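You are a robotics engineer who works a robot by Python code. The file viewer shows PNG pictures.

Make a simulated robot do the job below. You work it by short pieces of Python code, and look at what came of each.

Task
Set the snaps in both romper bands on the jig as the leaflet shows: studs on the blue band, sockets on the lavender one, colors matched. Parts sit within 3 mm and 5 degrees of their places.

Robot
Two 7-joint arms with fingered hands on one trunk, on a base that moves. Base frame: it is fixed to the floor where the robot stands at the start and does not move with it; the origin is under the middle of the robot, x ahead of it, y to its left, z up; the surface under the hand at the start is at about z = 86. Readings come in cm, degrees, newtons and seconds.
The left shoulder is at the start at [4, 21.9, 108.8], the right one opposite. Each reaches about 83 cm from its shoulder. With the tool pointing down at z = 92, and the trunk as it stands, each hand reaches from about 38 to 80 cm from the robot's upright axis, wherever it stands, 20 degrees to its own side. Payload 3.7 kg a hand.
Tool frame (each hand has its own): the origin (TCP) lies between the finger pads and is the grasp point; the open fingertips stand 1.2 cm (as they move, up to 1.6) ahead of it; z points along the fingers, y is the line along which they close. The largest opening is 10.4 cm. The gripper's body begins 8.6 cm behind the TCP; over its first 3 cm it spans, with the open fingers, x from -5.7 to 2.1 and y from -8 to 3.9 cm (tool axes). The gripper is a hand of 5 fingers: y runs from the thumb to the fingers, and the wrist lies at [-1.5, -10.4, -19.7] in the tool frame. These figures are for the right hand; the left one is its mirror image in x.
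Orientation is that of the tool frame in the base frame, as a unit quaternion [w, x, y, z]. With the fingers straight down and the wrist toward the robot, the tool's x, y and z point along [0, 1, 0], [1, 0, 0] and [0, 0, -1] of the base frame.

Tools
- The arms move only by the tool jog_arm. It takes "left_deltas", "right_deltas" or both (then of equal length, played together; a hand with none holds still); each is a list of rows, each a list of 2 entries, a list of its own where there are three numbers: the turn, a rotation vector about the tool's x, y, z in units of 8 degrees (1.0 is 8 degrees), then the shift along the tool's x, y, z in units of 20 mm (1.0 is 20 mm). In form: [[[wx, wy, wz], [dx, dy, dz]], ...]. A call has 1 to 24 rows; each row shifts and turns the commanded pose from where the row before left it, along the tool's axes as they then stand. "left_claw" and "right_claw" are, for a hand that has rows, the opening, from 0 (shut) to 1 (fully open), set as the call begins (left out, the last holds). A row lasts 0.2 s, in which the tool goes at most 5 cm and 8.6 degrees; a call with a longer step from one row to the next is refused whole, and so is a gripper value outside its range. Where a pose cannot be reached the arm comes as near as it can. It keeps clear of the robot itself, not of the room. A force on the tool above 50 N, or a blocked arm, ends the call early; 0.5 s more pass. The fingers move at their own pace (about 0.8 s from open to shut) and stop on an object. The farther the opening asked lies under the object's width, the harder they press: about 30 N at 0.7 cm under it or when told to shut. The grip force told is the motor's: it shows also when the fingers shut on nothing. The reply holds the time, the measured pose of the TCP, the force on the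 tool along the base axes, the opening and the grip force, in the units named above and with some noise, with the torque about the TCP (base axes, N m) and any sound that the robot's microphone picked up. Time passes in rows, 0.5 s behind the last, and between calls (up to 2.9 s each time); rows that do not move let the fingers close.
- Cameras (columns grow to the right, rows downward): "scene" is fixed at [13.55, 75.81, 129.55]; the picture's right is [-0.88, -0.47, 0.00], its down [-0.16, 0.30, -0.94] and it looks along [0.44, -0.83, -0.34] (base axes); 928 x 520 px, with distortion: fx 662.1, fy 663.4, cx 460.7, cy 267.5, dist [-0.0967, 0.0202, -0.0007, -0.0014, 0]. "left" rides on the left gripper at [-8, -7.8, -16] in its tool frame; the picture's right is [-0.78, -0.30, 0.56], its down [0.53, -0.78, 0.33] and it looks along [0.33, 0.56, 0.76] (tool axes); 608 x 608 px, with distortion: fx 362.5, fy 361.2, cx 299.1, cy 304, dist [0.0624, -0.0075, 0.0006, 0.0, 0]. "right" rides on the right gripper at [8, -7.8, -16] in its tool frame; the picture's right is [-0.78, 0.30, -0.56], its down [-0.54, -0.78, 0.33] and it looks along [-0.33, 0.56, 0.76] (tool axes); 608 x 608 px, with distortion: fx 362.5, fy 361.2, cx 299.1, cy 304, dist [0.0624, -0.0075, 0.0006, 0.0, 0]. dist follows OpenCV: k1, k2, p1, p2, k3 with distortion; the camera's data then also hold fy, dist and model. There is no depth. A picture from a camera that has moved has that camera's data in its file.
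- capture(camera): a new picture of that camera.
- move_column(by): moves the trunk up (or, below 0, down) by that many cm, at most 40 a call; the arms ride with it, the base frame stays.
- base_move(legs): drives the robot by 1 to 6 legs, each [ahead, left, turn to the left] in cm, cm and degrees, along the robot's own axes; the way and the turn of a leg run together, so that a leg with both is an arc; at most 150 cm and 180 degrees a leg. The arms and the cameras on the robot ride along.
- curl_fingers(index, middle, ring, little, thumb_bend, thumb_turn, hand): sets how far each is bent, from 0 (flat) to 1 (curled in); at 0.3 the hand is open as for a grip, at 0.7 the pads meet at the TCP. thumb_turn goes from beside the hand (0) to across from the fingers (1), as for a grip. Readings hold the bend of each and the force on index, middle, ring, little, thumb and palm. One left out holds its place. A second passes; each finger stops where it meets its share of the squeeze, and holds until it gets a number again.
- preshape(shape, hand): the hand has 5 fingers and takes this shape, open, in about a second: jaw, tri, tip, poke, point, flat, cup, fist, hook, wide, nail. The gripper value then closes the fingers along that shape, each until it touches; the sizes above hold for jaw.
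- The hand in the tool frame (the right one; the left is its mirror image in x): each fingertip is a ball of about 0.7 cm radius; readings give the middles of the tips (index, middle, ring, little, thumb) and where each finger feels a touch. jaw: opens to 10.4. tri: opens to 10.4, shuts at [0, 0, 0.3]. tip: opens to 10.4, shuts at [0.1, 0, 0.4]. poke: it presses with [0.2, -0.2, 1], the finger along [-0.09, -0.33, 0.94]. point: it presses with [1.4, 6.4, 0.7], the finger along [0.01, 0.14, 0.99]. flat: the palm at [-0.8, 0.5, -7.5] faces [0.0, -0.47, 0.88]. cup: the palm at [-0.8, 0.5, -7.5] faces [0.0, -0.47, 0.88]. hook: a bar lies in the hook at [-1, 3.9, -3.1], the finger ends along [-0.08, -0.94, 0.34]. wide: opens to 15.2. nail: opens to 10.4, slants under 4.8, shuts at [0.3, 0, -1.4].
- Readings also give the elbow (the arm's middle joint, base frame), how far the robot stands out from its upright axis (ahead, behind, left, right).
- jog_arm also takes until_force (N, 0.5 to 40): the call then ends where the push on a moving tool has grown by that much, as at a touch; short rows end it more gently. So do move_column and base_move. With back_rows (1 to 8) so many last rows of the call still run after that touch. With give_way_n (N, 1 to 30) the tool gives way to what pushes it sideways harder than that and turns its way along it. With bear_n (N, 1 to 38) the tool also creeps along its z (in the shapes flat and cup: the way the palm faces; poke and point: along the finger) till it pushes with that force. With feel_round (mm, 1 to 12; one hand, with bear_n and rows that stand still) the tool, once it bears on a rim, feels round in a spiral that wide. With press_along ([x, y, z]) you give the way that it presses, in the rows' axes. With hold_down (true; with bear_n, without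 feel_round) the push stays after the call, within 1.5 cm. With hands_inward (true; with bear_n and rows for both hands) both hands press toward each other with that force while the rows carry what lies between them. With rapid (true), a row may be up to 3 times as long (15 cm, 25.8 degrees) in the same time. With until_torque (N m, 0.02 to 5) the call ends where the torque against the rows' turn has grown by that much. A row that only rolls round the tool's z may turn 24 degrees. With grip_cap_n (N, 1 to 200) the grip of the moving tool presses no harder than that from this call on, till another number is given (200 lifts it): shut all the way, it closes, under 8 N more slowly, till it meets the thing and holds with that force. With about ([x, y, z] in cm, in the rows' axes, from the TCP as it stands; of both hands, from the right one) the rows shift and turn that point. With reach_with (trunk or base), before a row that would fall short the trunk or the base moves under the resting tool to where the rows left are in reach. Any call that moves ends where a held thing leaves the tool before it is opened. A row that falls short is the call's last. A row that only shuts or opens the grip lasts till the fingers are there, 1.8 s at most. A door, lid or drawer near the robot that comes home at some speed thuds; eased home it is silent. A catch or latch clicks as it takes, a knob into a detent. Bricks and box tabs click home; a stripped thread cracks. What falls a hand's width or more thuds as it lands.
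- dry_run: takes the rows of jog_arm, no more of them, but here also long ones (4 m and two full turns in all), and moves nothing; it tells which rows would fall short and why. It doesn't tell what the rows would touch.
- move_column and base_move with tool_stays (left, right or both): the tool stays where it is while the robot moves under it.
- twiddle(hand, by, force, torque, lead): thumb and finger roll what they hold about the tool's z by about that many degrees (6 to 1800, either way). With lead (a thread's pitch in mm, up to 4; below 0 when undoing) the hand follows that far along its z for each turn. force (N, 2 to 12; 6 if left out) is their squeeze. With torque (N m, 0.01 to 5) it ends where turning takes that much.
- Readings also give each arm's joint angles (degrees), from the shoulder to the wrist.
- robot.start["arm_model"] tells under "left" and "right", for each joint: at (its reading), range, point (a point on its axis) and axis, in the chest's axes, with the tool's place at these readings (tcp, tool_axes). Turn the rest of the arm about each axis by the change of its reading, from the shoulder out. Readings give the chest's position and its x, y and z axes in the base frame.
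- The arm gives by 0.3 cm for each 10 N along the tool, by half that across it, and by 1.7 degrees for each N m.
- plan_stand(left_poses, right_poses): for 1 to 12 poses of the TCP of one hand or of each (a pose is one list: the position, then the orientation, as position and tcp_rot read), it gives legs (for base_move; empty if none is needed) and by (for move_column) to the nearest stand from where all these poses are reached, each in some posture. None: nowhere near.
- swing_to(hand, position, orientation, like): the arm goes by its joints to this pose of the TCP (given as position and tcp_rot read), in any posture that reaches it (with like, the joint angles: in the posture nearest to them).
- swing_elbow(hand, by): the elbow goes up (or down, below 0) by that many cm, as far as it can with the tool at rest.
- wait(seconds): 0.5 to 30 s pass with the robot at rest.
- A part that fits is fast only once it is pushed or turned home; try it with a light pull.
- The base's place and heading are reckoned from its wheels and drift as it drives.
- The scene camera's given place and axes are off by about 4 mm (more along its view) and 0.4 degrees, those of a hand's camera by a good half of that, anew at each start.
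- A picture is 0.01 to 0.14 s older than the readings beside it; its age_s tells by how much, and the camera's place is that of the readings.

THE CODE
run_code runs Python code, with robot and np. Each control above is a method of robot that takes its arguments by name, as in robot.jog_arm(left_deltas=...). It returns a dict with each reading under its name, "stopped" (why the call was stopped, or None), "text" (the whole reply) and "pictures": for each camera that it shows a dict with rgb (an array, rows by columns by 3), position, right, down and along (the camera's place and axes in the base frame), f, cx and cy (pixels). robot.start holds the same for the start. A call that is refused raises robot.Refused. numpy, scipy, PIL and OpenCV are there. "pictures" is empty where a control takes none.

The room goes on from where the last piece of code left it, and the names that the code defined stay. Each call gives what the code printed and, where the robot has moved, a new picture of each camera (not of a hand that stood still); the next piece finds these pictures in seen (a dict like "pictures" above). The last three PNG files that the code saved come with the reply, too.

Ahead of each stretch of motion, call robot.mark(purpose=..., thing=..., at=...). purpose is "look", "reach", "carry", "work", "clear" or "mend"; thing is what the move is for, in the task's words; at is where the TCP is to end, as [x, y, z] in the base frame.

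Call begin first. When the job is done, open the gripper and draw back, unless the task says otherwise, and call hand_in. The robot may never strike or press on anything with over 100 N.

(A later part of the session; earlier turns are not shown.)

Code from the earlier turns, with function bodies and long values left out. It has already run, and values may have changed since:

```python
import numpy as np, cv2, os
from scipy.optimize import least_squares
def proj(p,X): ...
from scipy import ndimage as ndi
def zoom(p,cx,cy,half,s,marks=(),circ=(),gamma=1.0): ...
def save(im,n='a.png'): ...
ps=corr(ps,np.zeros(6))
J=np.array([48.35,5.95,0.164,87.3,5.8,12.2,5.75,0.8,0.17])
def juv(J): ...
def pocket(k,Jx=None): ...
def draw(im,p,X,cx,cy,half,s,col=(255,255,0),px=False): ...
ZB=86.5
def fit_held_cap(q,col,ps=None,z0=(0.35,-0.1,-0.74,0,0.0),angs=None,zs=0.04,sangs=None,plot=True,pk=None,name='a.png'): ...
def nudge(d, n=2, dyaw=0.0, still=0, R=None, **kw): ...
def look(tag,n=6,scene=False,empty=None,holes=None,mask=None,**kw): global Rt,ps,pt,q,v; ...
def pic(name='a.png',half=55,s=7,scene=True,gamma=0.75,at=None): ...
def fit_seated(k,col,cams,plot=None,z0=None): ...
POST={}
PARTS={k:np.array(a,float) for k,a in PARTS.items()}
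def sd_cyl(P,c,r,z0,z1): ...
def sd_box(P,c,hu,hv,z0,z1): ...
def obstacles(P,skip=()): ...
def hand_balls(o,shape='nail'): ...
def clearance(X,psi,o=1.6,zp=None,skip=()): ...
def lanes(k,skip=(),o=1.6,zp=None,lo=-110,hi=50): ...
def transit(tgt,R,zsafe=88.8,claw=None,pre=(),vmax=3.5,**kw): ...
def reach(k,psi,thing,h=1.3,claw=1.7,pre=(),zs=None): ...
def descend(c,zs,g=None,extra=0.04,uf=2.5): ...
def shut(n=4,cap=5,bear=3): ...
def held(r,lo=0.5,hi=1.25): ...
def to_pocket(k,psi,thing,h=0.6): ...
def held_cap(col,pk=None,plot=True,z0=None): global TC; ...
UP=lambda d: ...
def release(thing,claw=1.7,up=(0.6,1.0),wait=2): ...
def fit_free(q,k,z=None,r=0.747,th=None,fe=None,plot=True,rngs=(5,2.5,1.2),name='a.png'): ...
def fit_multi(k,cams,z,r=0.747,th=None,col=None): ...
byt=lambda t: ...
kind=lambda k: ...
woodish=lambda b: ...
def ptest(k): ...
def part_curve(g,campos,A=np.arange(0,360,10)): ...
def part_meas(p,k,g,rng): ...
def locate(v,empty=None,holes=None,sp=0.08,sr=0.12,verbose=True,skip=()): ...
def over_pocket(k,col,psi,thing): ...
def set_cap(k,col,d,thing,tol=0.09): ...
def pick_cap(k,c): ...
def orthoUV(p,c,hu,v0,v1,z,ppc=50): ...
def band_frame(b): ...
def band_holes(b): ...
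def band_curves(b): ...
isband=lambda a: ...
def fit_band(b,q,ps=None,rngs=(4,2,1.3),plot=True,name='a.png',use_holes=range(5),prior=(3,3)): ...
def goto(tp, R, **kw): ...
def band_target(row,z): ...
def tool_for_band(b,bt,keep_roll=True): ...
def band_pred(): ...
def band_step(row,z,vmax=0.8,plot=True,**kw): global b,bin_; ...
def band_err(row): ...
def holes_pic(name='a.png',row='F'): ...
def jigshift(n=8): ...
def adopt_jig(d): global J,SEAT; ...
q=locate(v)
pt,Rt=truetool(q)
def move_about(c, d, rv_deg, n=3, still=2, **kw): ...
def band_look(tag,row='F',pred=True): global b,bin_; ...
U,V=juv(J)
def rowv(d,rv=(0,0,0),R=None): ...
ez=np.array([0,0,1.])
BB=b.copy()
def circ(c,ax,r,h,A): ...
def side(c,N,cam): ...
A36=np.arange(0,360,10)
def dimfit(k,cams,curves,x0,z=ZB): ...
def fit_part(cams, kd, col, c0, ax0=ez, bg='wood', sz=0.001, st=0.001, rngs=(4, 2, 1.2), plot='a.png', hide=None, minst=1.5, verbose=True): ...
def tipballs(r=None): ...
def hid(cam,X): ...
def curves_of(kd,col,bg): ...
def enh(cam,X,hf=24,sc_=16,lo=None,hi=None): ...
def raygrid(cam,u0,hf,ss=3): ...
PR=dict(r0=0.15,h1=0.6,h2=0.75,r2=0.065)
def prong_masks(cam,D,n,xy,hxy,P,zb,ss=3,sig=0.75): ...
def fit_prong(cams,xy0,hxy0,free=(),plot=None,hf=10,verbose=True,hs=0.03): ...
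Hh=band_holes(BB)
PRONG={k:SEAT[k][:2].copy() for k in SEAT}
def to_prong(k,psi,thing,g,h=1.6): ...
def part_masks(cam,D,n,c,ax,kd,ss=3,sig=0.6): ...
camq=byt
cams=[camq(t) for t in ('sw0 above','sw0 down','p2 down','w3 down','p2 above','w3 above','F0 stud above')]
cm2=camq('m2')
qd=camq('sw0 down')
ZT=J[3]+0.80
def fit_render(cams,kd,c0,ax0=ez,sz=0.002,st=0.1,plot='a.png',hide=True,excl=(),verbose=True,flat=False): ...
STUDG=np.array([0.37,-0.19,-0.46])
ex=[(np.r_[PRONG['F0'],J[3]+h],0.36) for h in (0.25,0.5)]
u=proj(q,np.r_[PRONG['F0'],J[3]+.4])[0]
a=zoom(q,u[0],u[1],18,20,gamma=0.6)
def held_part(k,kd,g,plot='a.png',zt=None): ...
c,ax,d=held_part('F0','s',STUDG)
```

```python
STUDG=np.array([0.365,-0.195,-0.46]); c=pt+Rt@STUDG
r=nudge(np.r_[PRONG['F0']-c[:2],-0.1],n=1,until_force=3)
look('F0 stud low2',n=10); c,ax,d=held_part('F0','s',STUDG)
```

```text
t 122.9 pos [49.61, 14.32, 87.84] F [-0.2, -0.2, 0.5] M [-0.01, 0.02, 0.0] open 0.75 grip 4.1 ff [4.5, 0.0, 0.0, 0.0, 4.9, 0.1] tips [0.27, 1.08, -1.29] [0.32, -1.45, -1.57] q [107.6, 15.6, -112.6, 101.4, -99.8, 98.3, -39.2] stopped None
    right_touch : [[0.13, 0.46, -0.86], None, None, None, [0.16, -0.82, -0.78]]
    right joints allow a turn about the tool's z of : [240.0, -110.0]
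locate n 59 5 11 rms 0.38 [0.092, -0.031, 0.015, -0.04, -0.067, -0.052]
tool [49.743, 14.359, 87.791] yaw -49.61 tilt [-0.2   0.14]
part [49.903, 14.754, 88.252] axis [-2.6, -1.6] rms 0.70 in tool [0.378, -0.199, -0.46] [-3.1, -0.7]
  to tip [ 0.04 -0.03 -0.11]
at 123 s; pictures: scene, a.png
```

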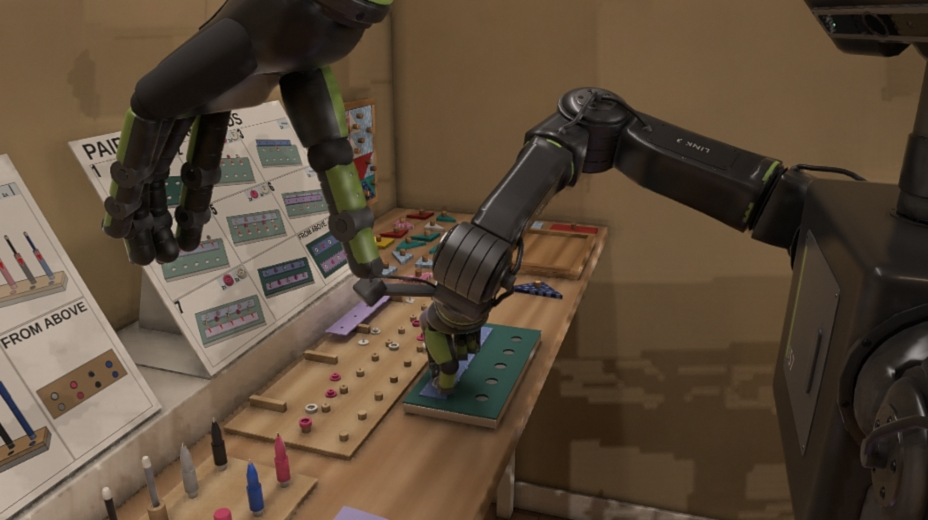

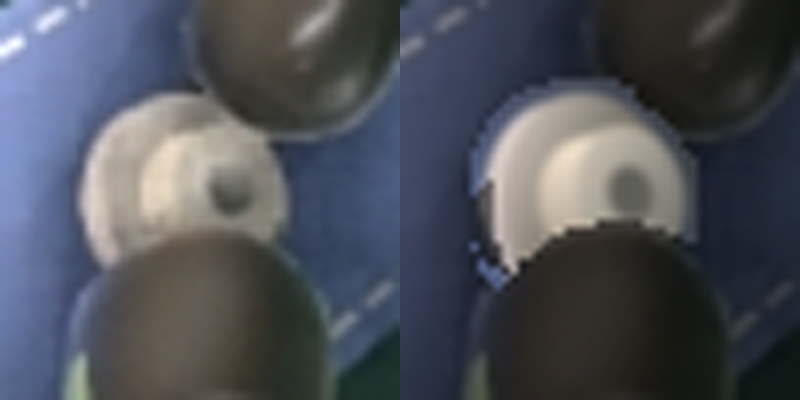

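```python
r=nudge([0.03,-0.01,-0.36],n=2,until_force=3)
look('F0 stud in',n=10); c,ax,d=held_part('F0','s',STUDG)
```

```text
t 123.8 pos [49.68, 14.35, 87.44] F [0.5, 0.1, -0.1] M [-0.01, 0.0, 0.0] open 0.62 grip 3.2 ff [4.0, 0.1, 0.1, 0.0, 4.5, 0.0] tips [0.45, 0.87, -1.29] [0.14, -1.39, -1.5] q [107.2, 15.6, -112.8, 101.2, -100.2, 98.0, -39.2] stopped None
    right_touch : [[0.24, 0.42, -0.87], None, None, None, [0.43, -0.94, -0.8]]
    right joints allow a turn about the tool's z of : [240.0, -110.0]
locate n 61 5 11 rms 0.40 [0.014, -0.037, 0.06, -0.076, 0.04, -0.085]
tool [49.867, 14.321, 87.439] yaw -49.62 tilt [-0.19  0.13]
part [50.107, 14.859, 87.899] axis [0.2, -0.3] rms 0.65 in tool [0.532, -0.256, -0.46] [-0.1, 0.1]
  to tip [-0.16 -0.13  0.24]
at 124 s; pictures: scene, right, a.png
```

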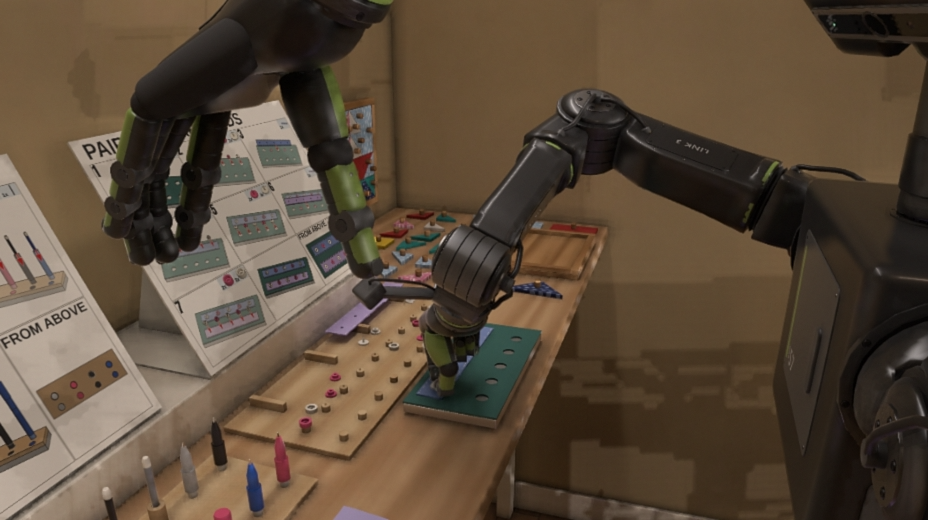

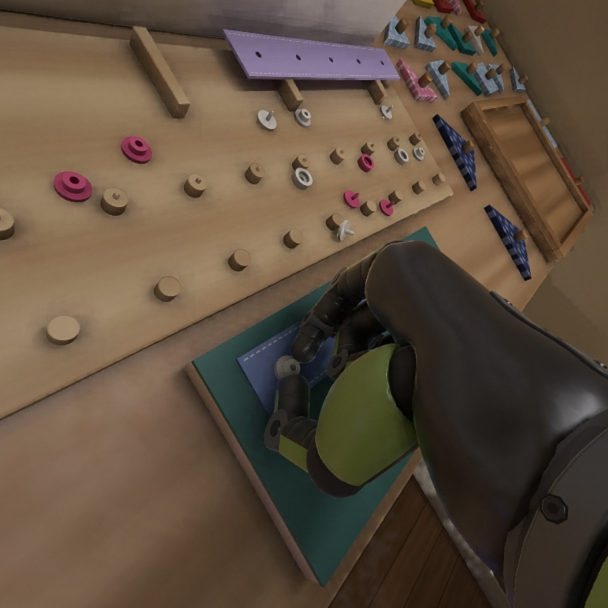

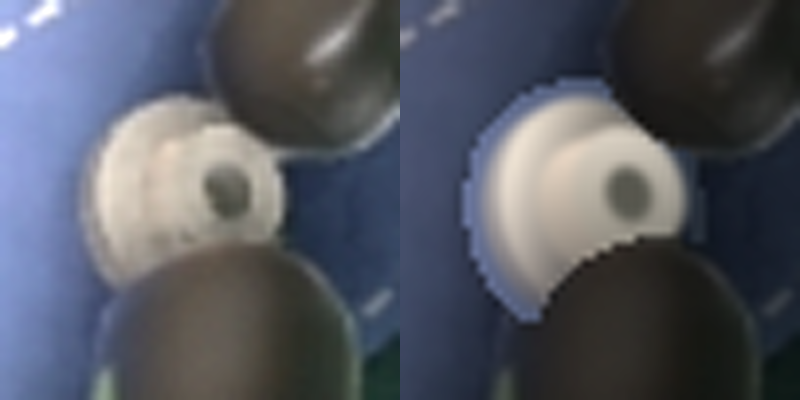

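```python
look('F0 stud in2',n=14,scene=True)
ims=[]
for cam in [camq('F0 stud low2'),q]:
    u=proj(cam,np.r_[PRONG['F0'],J[3]+.6])[0]; a=zoom(cam,u[0],u[1],60,6,gamma=0.6); draw(a,cam,band_curves(BB)[0],u[0],u[1],60,6); ims.append(a)
save(np.hstack(ims),'b.png')
u=proj(ps,np.r_[PRONG['F0'],J[3]+.6])[0]; a=zoom(ps,u[0],u[1],25,20,gamma=0.6); a2=a.copy(); draw(a,ps,band_curves(BB)[0],u[0],u[1],25,20)
for r_,h_ in [(0.713,0),(0.713,0.2),(0.427,0.61)]: draw(a,ps,circ(c,ez,r_,h_,A36)[0],u[0],u[1],25,20,(255,0,0))
save(np.hstack([a2,a])[100:-100],'c.png')
fit_render([q,ps],'s',c,sz=0.3,plot='a.png')
```

```text
locate n 61 5 11 rms 0.38 [0.012, -0.036, 0.059, -0.079, 0.036, -0.083]
tool [49.866, 14.32, 87.438] yaw -49.62 tilt [-0.19  0.13]
part [50.1, 14.767, 87.775] axis [0.3, 0.1] rms 0.66 in tool [0.467, -0.191, -0.337] [0.2, -0.1]
at 124 s; pictures: b.png, c.png, a.png
```

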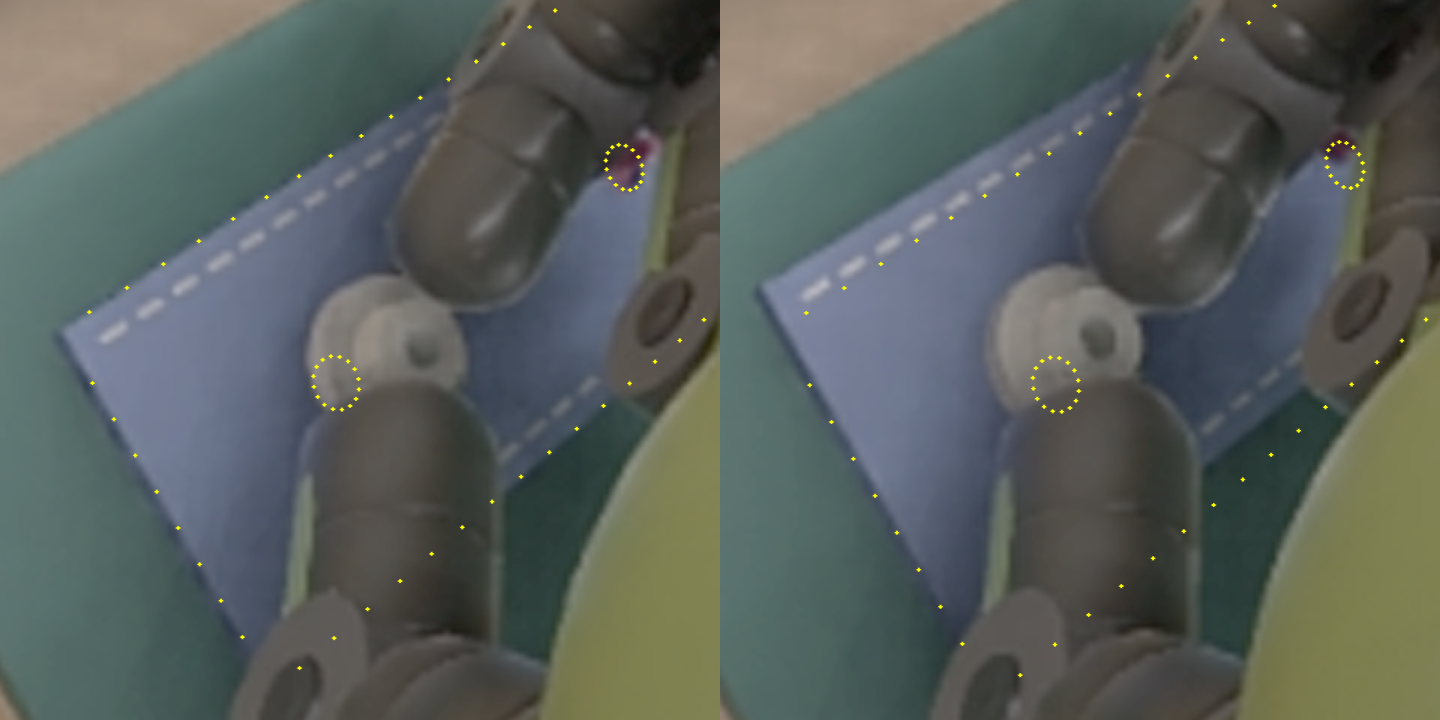

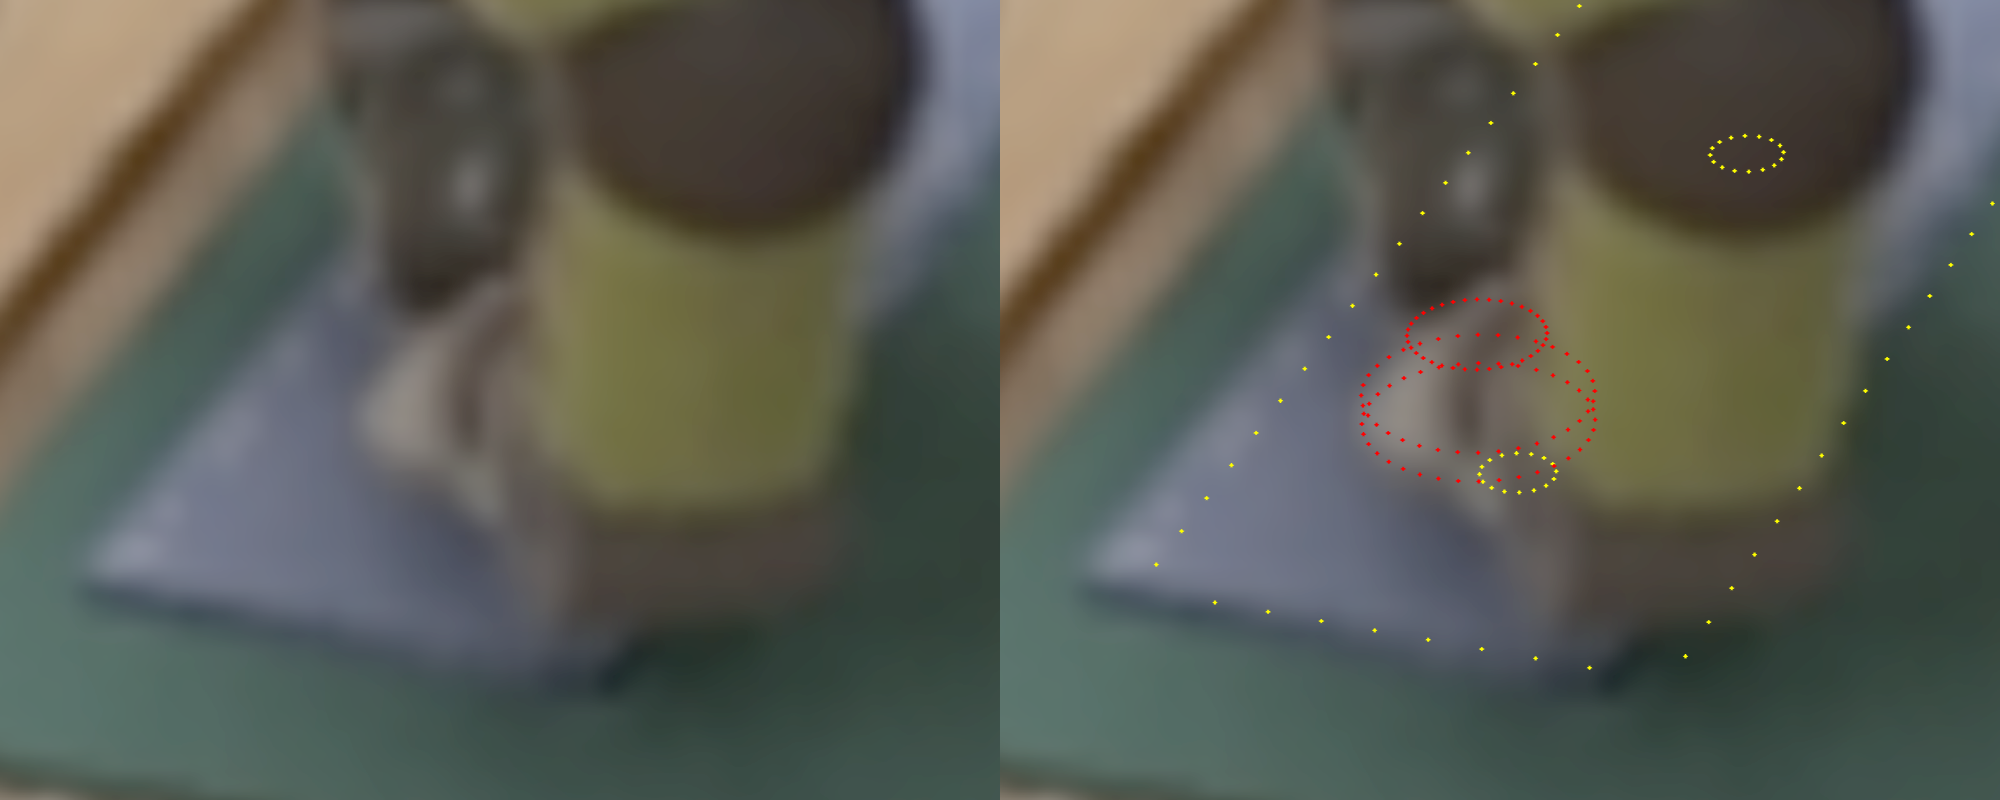

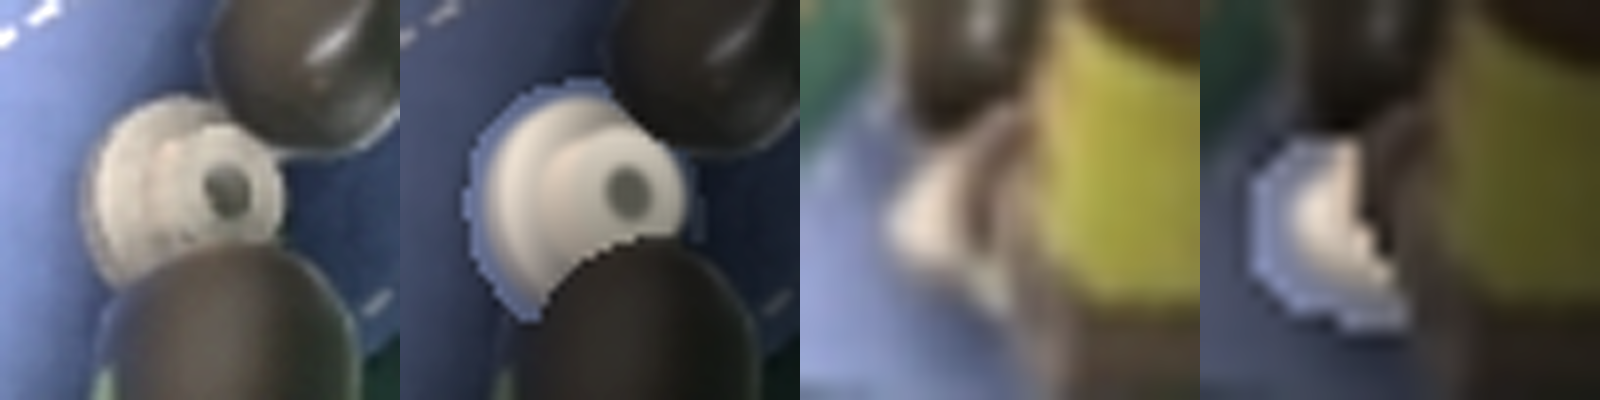

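```python
r=nudge([-0.08,0.0,-0.4],n=2,until_force=3)
look('F0 stud down',n=10,scene=True); c,ax=fit_render([q,ps],'s',np.r_[50.05,14.75,J[3]+0.28],sz=0.1,plot='a.png'); print(c-pocket('F0')); pic('b.png',half=40,s=10)
```

```text
t 125.0 pos [49.57, 14.4, 87.32] F [1.5, -1.6, 1.9] M [0.03, -0.01, 0.01] open 0.26 grip 4.4 ff [4.1, 0.1, 0.0, 0.0, 1.7, 0.0] tips [0.36, 0.49, -1.42] [0.23, -1.11, -1.68] q [107.0, 15.5, -112.9, 101.3, -100.4, 98.0, -38.9] stopped stopped in row 2 (right hand): the force on the tool changed by as much as was asked; the commanded pose now lies on the row's line, as far along as the tool got
    right_touch : [[0.48, 0.26, -0.93], None, None, None, [0.25, -0.7, -0.76]]
    right joints allow a turn about the tool's z of : [240.0, -110.0]
    heard : snap
    stopped in row 2 (right hand) : the force on the tool changed by as much as was asked; the commanded pose now lies on the row's line, as far along as the tool got
locate n 63 5 11 rms 0.41 [0.132, 0.011, -0.102, 0.035, 0.045, 0.06]
tool [49.81, 14.305, 87.25] yaw -49.66 tilt [-0.14  0.15]
part [50.118, 14.847, 87.615] axis [-2.6, -3.9] rms 0.58 in tool [0.586, -0.215, -0.364] [-4.5, 1.1]
[0.07 0.11 0.27]
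at 125 s; pictures: scene, right, a.png, b.png
```

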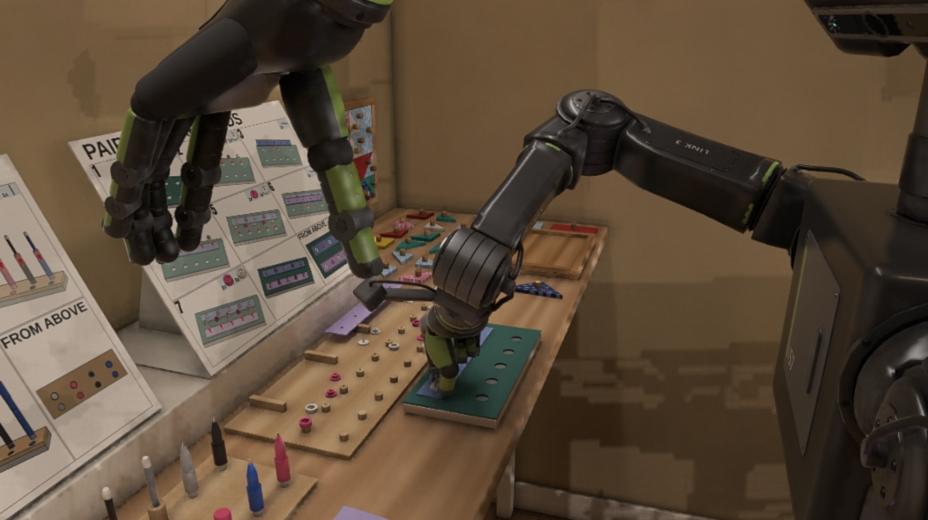

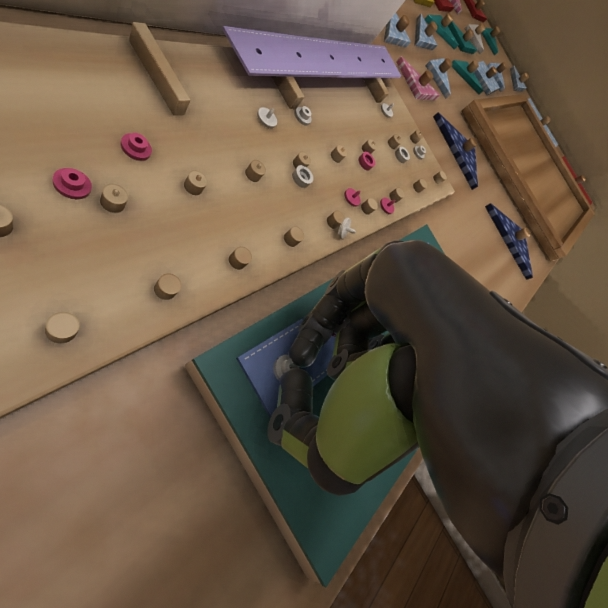

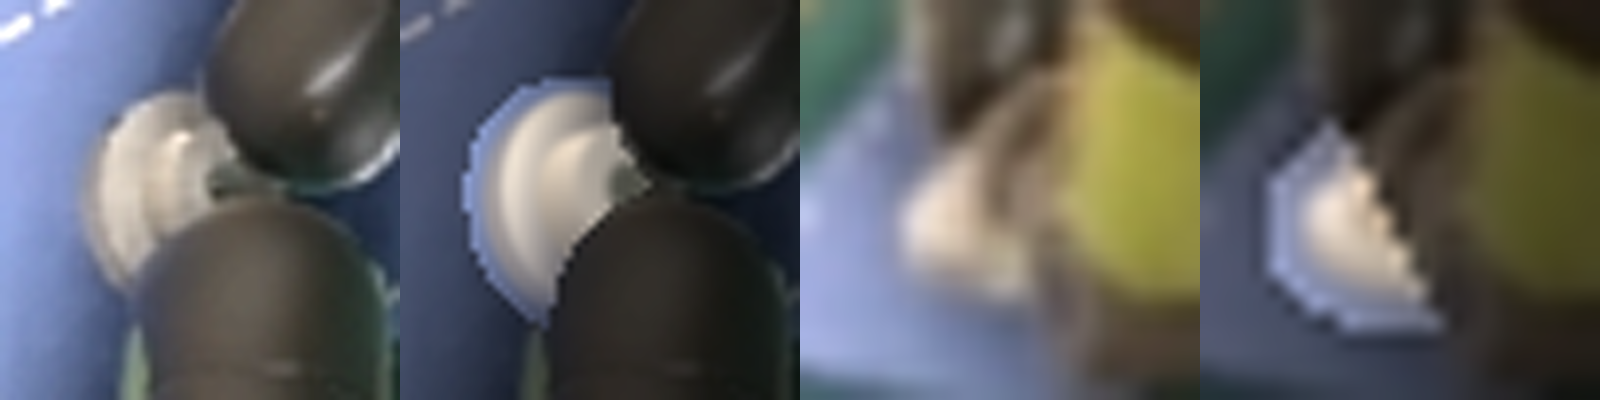

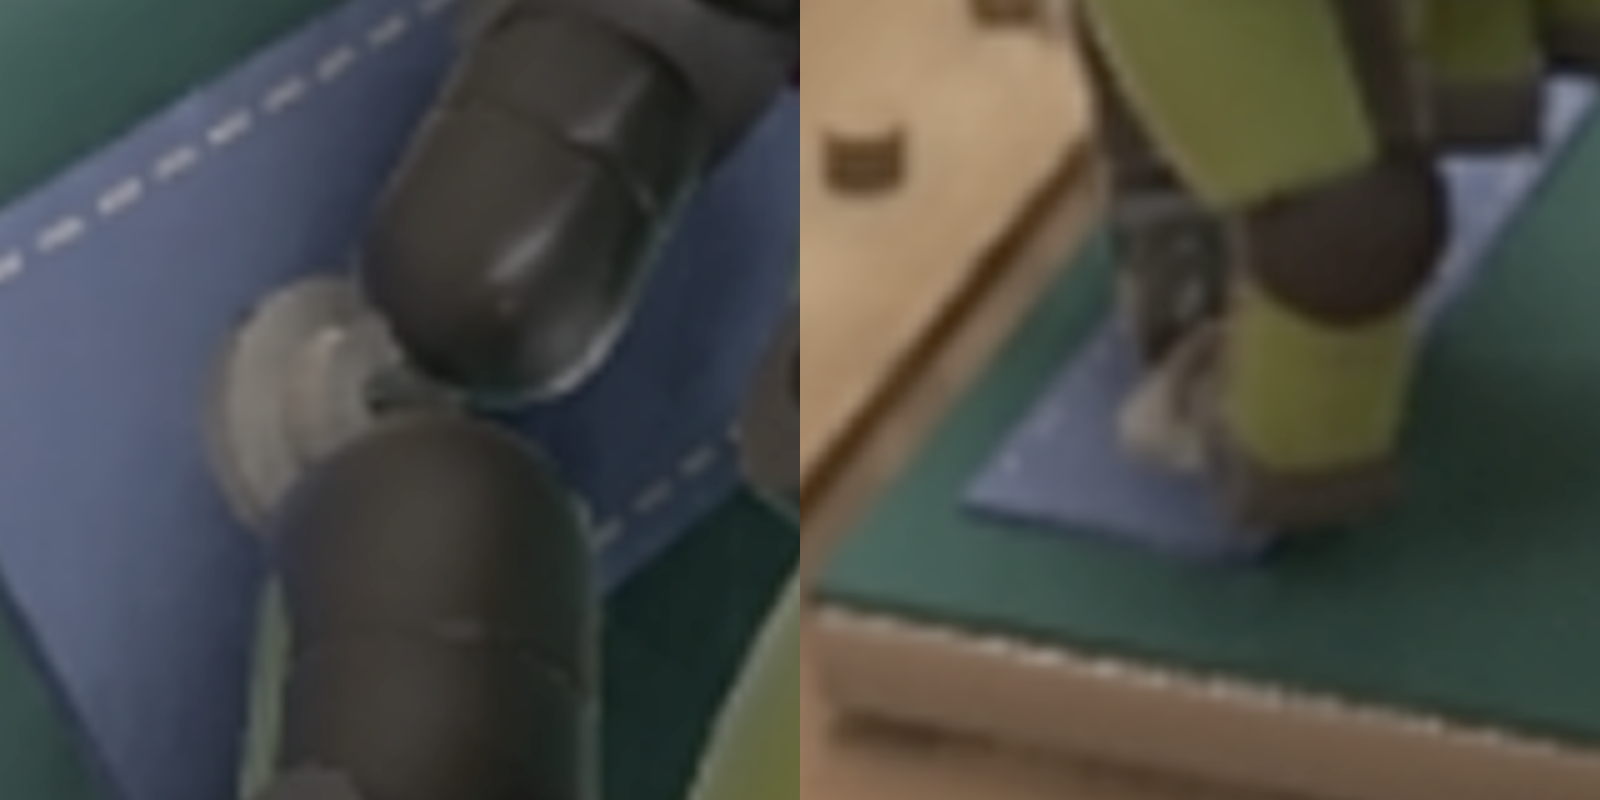

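```python
r=release('white stud',claw=1.7,up=(0.6,1.0),wait=2)
look('F0 stud done',n=10,scene=True); c,ax=fit_render([q,ps],'s',np.r_[50.08,14.8,J[3]+0.26],sz=0.1,plot='a.png'); print(c-pocket('F0')); pic('b.png',half=50,s=8,at=c)
b=fit_band(BB+[0.15,0,0,-0.8,0,0],q,ps,rngs=(7,4,2,1.3),plot=True,name='c.png',use_holes=[],prior=(.3,.3)); E=band_err('F')
```

```text
t 127.0 pos [49.73, 14.3, 88.94] F [0.9, 0.6, 0.2] M [-0.01, 0.0, 0.0] open 1.61 grip 0.0 ff [0.0, 0.1, 0.0, 0.0, 0.0, 0.0] tips [0.27, 1.55, -1.28] [0.27, -1.63, -1.55] q [108.5, 15.8, -111.8, 101.2, -99.0, 99.1, -40.1] stopped None
    right joints allow a turn about the tool's z of : [240.0, -110.0]
locate n 49 5 11 rms 0.43 [0.053, -0.116, -0.027, 0.079, 0.059, -0.012]
tool [49.831, 14.39, 88.835] yaw -49.6 tilt [-0.19  0.16]
part [50.097, 14.81, 87.633] axis [-0.4, -0.5] rms 0.61 in tool [0.477, -0.143, 1.202] [-0.7, -0.1]
[0.05 0.07 0.29]
band [51.407, 6.53, 87.636, 8.349, 0.07, -0.202] sd [0.036, 0.051, 0.103, 0.249, 0.298, 0.298] n [0, 0, 0, 0, 0, 14, 3, 0, 8] scene [] rms 0.07
hole - prong (along, across, underside over jig):
 [[-0.11 -0.12 -0.12 -0.1  -0.11]
 [ 0.11  0.06 -0.03 -0.11 -0.11]
 [ 0.03  0.04  0.04  0.05  0.05]] 
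band in tool [-3.89  7.01  1.17] 57.95
at 127 s; pictures: scene, right, a.png, b.png, c.png
```

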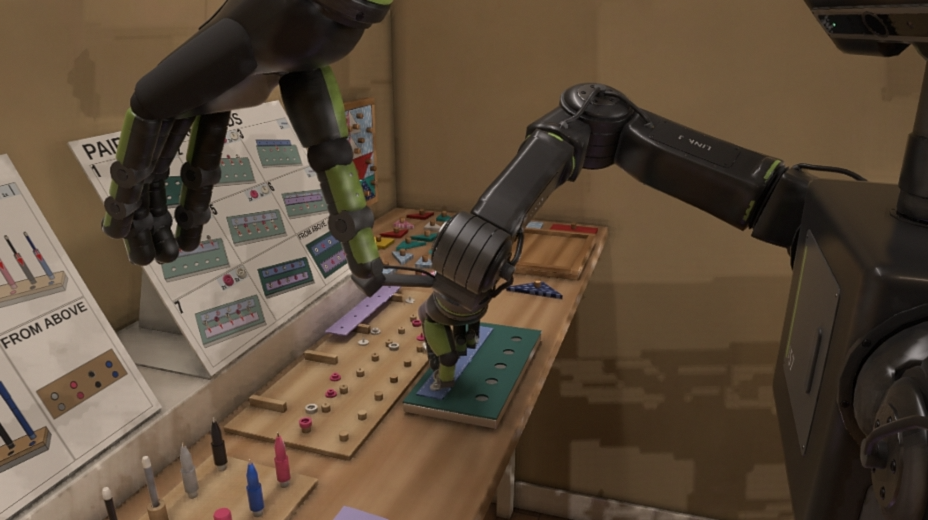

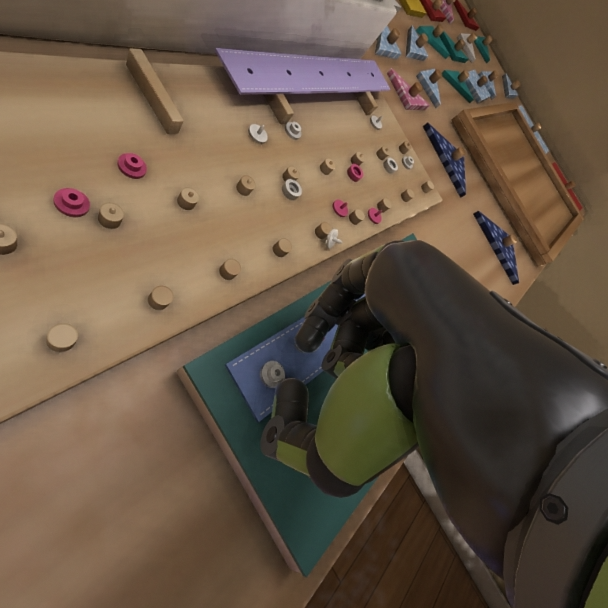

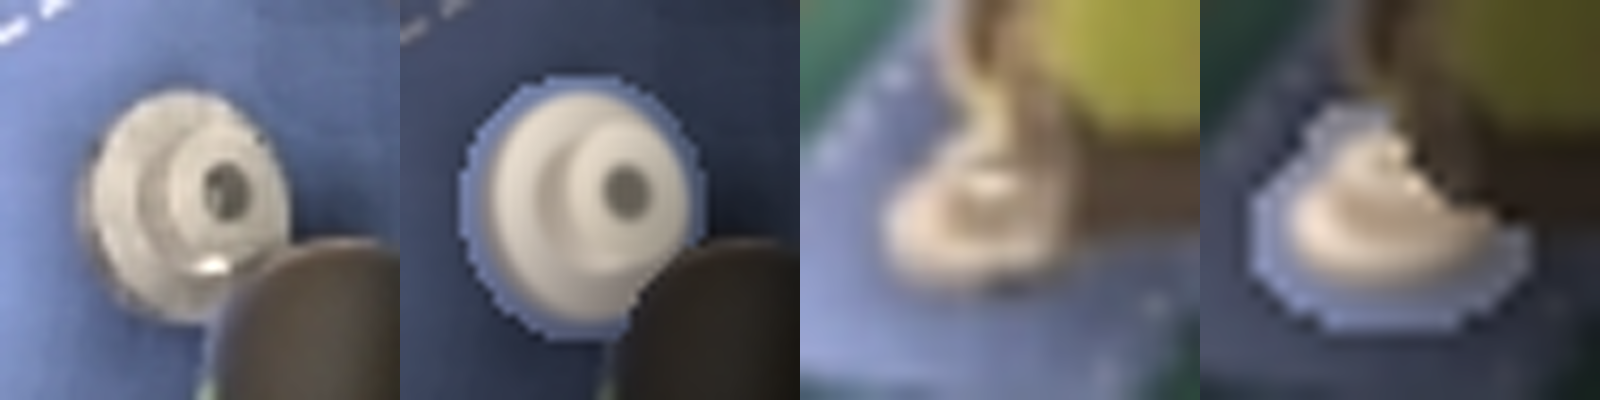

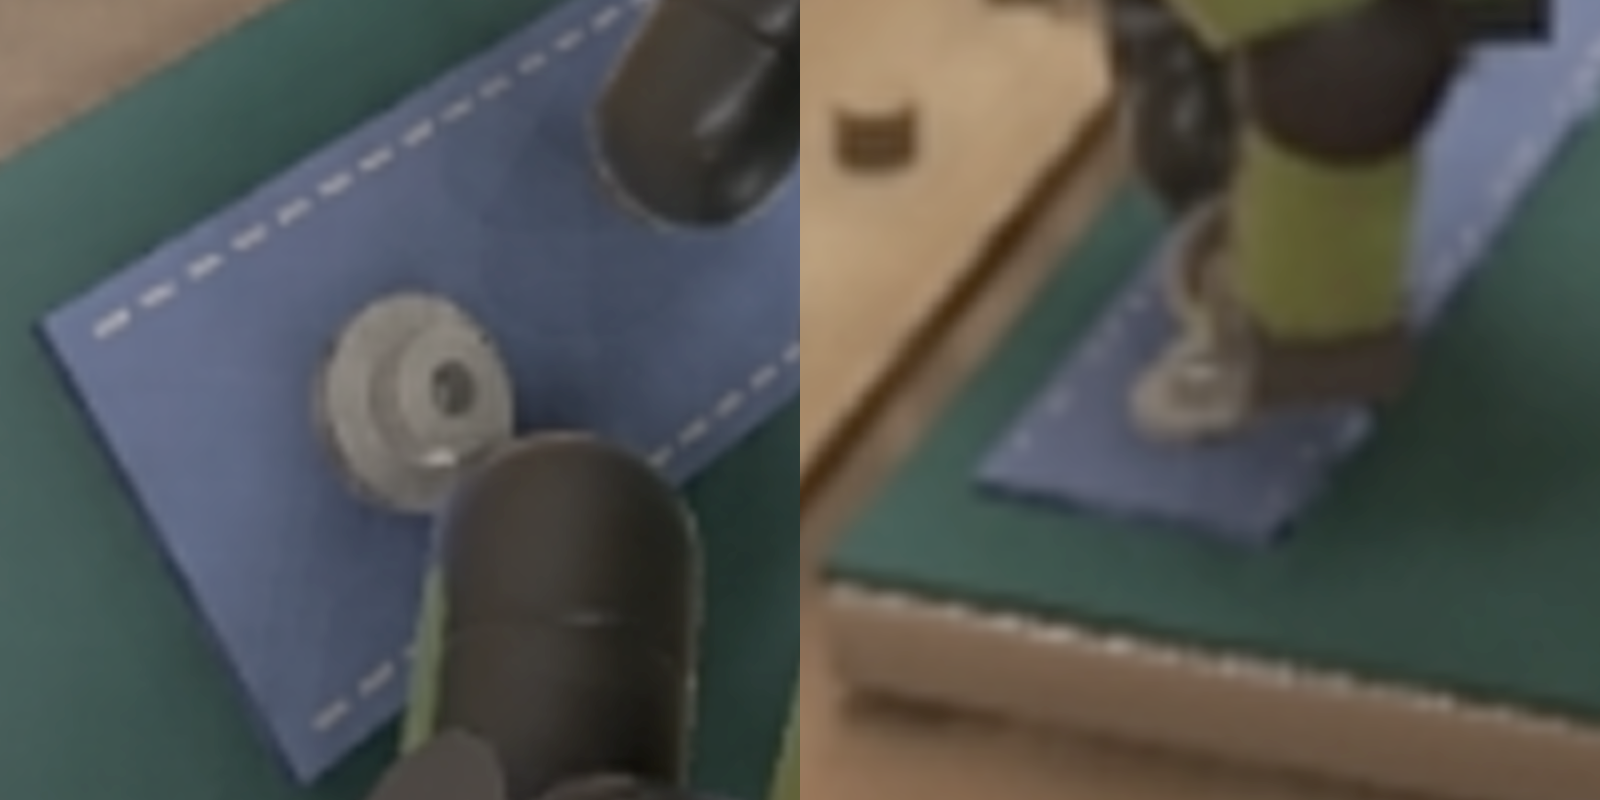

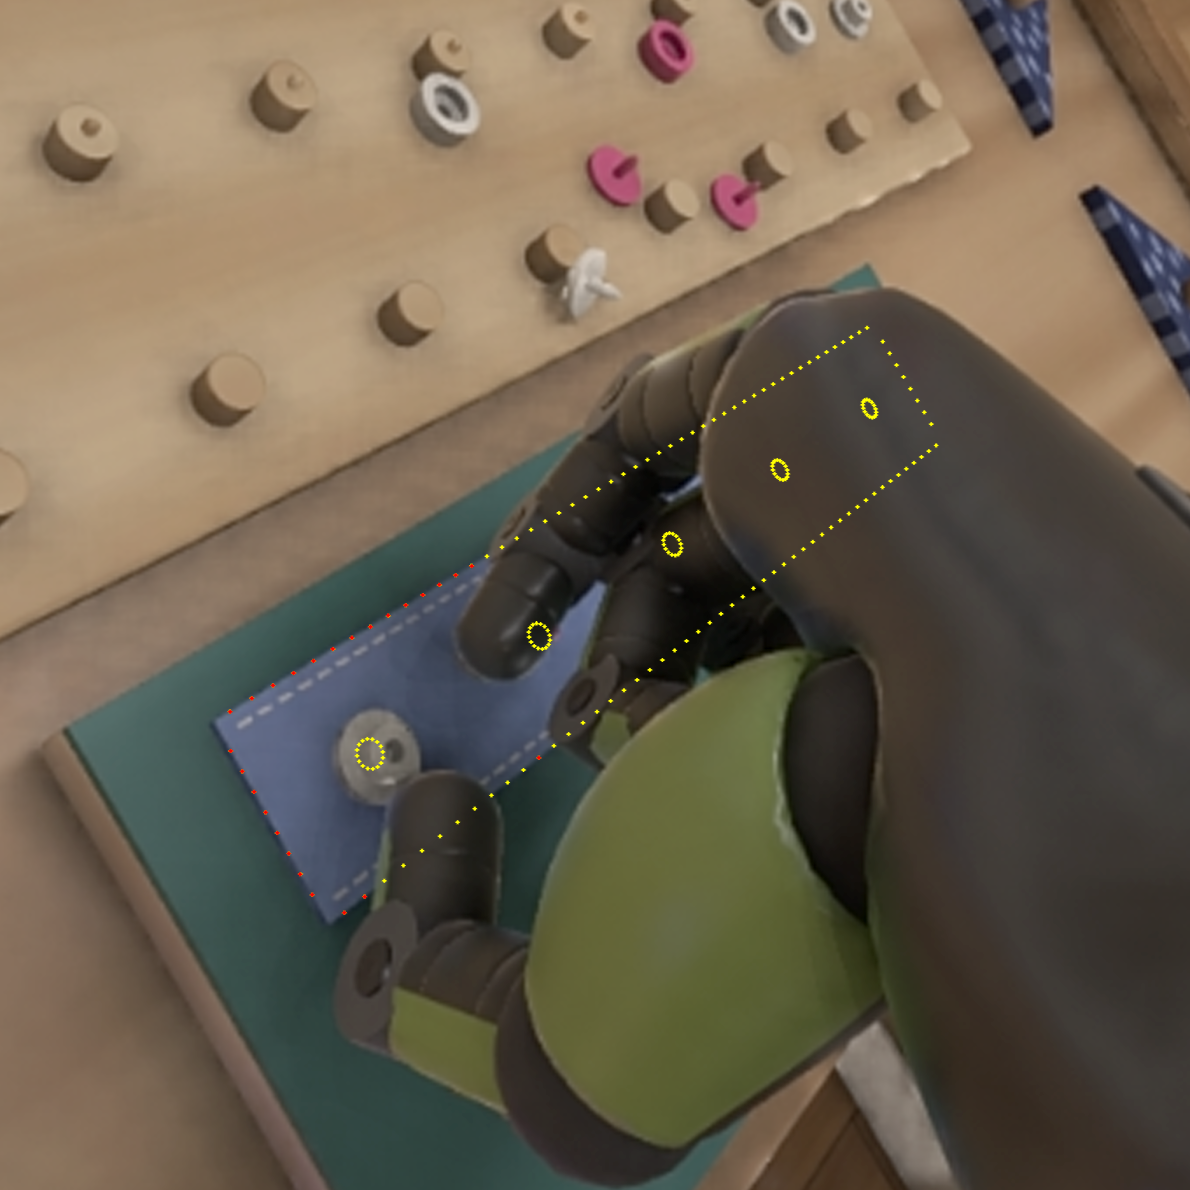

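```python
SET={'F0':c.copy()}; BB=b.copy()
def locate_part(k,zs=None,plot='a.png',c0=None):
    zs=(ZB+(0.8 if k=='kp1' else 0)) if zs is None else zs
    c0=np.r_[PARTS[k],zs] if c0 is None else c0
    ex=[(np.r_[P_[:2],ZB+h],0.6) for P_ in POST.values() if np.linalg.norm(P_[:2]-c0[:2])<2.2 and np.linalg.norm(P_[:2]-c0[:2])>0.5 for h in (0.3,0.7)]
    return fit_render([q],k[0],c0,flat=True,plot=plot,excl=ex)[0]
def down_on(k,psi,thing,claw=1.7,pre=()):
    r=reach(k,psi,thing,claw=claw,pre=pre); look(k+' above',skip=[k]); c=locate_part(k,plot=None)
    if np.linalg.norm(c[:2]-PARTS[k])>0.15: print('differs from map',c[:2]-PARTS[k]); c[:2]=PARTS[k]
    r=descend(c,c[2],extra=0.0,uf=3); look(k+' down',skip=[k]); c=locate_part(k); t=Rt.T@(c-pt)
    return c,(0.14<t[0]<0.46 and abs(t[1]+0.08)<0.3 and t[2]<-0.2)
c,ok=down_on('sp0',-24,'pink stud'); print(ok); pic('b.png')
```

```text
t 128.6 pos [61.7, 20.15, 87.23] F [0.6, 0.0, 0.4] M [-0.01, 0.0, -0.03] open 1.61 grip 0.2 ff [0.0, 0.0, 0.0, 0.0, 0.1, 0.0] tips [0.27, 1.55, -1.28] [0.27, -1.63, -1.55] q [102.6, 9.3, -113.0, 75.3, -109.8, 79.1, -76.9] stopped None
    right joints allow a turn about the tool's z of : [50.0, -70.0]
locate n 6 3 2 rms 0.33 [0.061, 0.052, 0.007, -0.007, -0.072, 0.019]
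tool [61.791, 20.185, 87.226] yaw -24.24 tilt [ 0.21 -0.03]
part [61.7, 20.78, 86.5] axis [-0.0, 0.0] rms 0.73 in tool [0.503, -0.33, 0.726] [0.1, 0.2]
move [-0.14  0.29 -1.19]
t 129.7 pos [61.32, 20.6, 86.26] F [-1.2, 0.1, 0.5] M [0.0, 0.01, -0.01] open 1.61 grip 0.1 ff [0.1, 0.0, 0.1, 0.0, 0.0, 0.0] tips [0.27, 1.55, -1.28] [0.27, -1.63, -1.55] q [101.6, 8.6, -113.5, 75.2, -110.6, 78.7, -75.6] stopped None
    right joints allow a turn about the tool's z of : [50.0, -70.0]
locate n 2 4 2 rms 0.37 [0.071, -0.06, -0.047, 0.003, -0.09, -0.085]
tool [61.513, 20.596, 86.105] yaw -24.3 tilt [0.26 0.03]
part [61.689, 20.785, 86.5] axis [0.0, -0.0] rms 0.61 in tool [0.245, 0.084, -0.394] [0.1, 0.2]
True
at 130 s; pictures: scene, right, a.png, b.png
```

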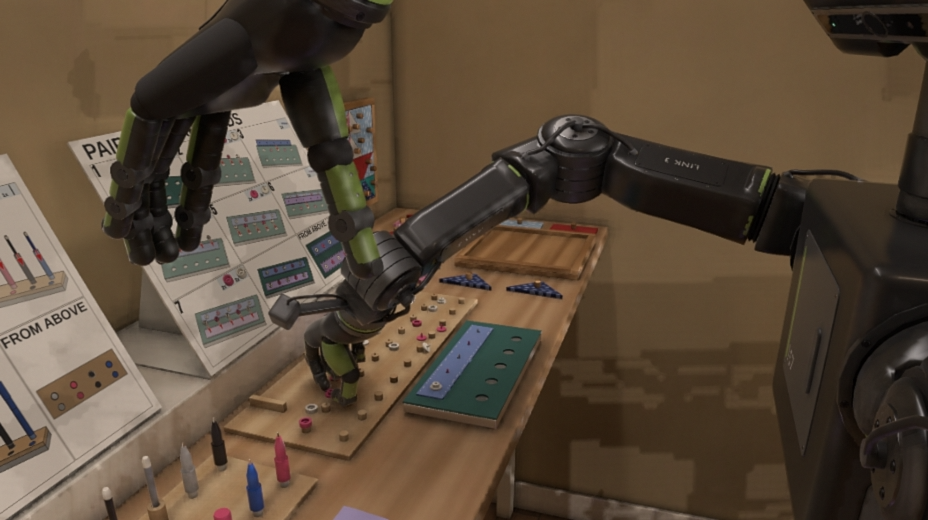

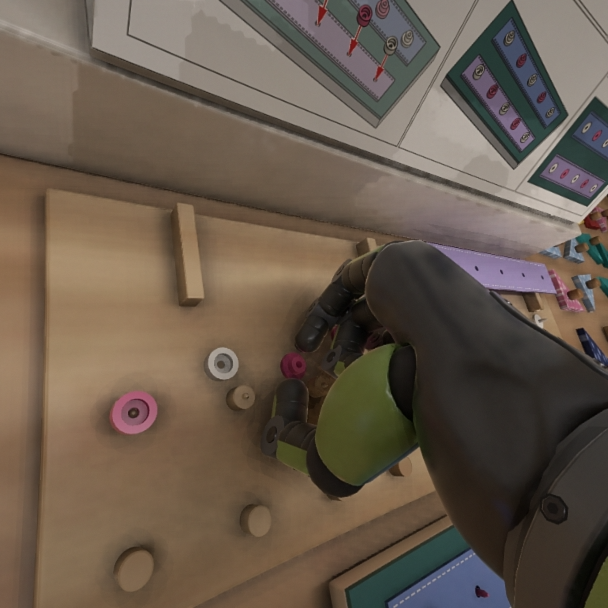

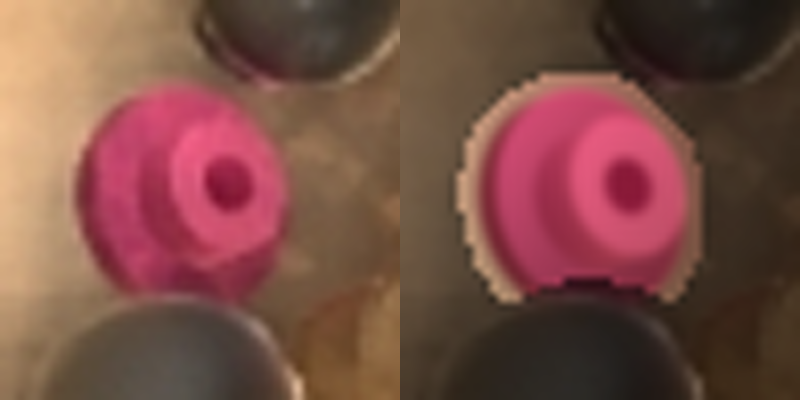

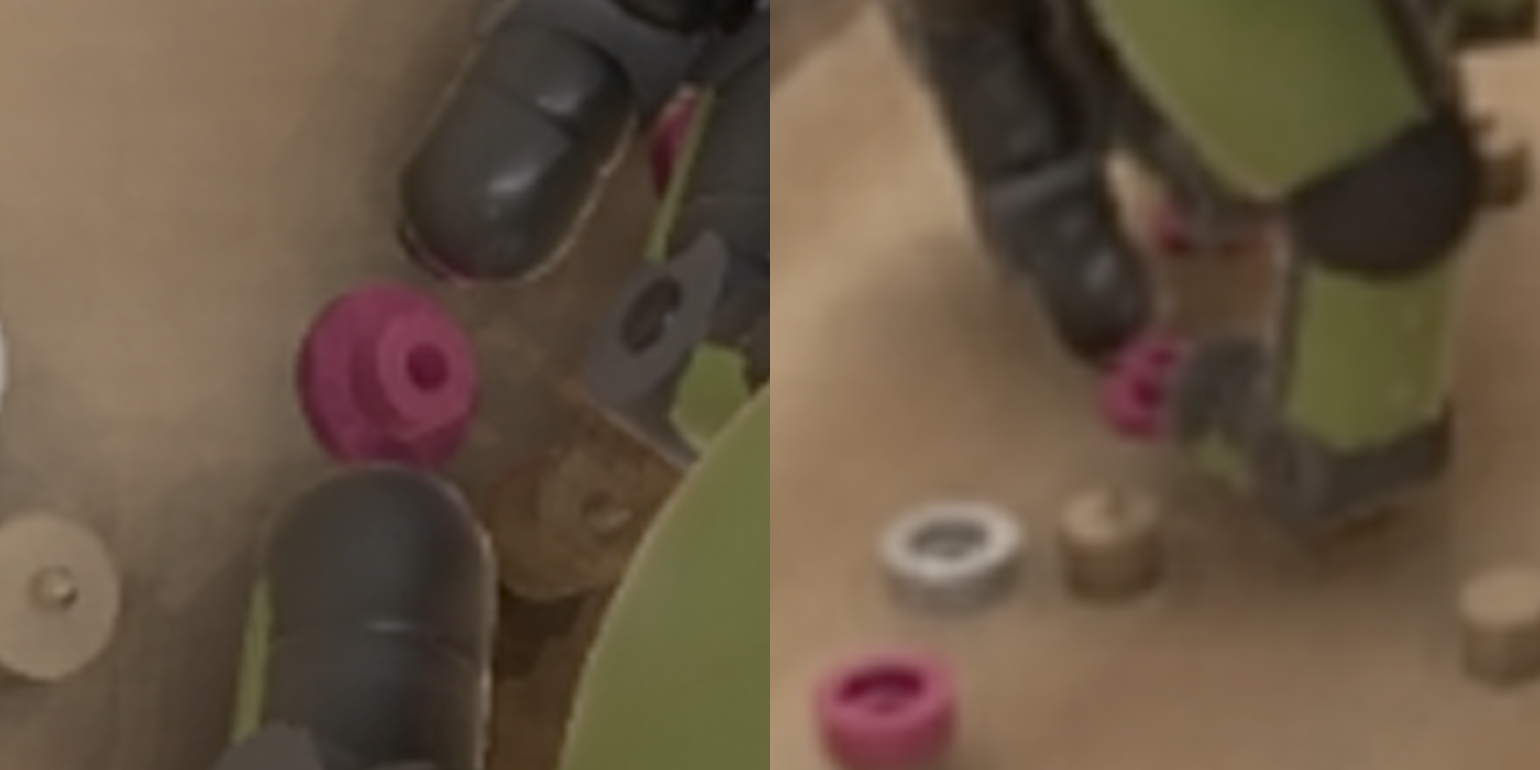

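```python
jigshift()
def grab_part(k):
    r=shut(cap=4)
    if not held(r,0.55,1.3): look('miss'); pic(); raise RuntimeError('not held')
    del PARTS[k]
def reprong(k,cams=None,plot='c.png'):
    h=band_holes(BB)[int(k[1]),:2]; x=fit_prong(cams or [q],0.5*(h+pocket(k)[:2]),h,plot=plot,hs=0.08); print('   prong - pocket',np.round(x[:2]-pocket(k)[:2],3)); return x[:2].copy()
grab_part('sp0'); PRONG['F1']=pocket('F1')[:2].copy()
r=to_prong('F1',-24,'pink stud',STUDG,h=2.3)
look('F1 stud above',n=10,scene=True); pic('b.png',half=40,s=10); c,ax,d=held_part('F1','s',STUDG)
```

```text
jig shift [0.012, -0.004] -0.06 n 233
t 131.7 pos [61.36, 20.65, 86.25] F [-0.8, -0.9, 2.5] M [0.01, -0.05, -0.02] open 0.75 grip 3.6 ff [4.7, 0.0, 0.0, 0.1, 4.0, 0.1] tips [0.32, 1.01, -1.3] [0.27, -1.27, -1.52] q [101.5, 8.5, -113.5, 75.0, -110.7, 78.6, -75.7] stopped None
    right_mean force : [-0.47, -0.06, 3.24]
    right_touch : [[0.34, 0.76, -0.74], None, None, None, [0.43, -0.9, -0.87]]
    right joints allow a turn about the tool's z of : [60.0, -70.0]
t 134.0 pos [50.75, 9.95, 89.89] F [-0.1, -0.8, -0.4] M [-0.01, 0.03, -0.03] open 0.71 grip 4.3 ff [2.8, 0.0, 0.0, 0.0, 2.7, 0.0] tips [0.32, 1.01, -1.3] [0.27, -1.27, -1.52] q [112.0, 31.1, -113.8, 114.7, -111.5, 87.0, -62.9] stopped None
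    right_touch : [[0.22, 0.42, -0.64], None, None, None, [0.38, -0.83, -0.84]]
    right joints allow a turn about the tool's z of : [270.0, -80.0]
locate n 132 5 5 rms 0.52 [0.077, -0.026, -0.075, 0.057, -0.005, -0.005]
tool [50.83, 10.001, 89.731] yaw -24.22 tilt [-0.28  0.09]
part [50.846, 10.393, 90.191] axis [-3.6, 1.0] rms 0.84 in tool [0.363, -0.149, -0.46] [-0.6, -4.0]
  to tip [-0.12  0.2  -2.05]
at 134 s; pictures: scene, right, b.png, a.png
```

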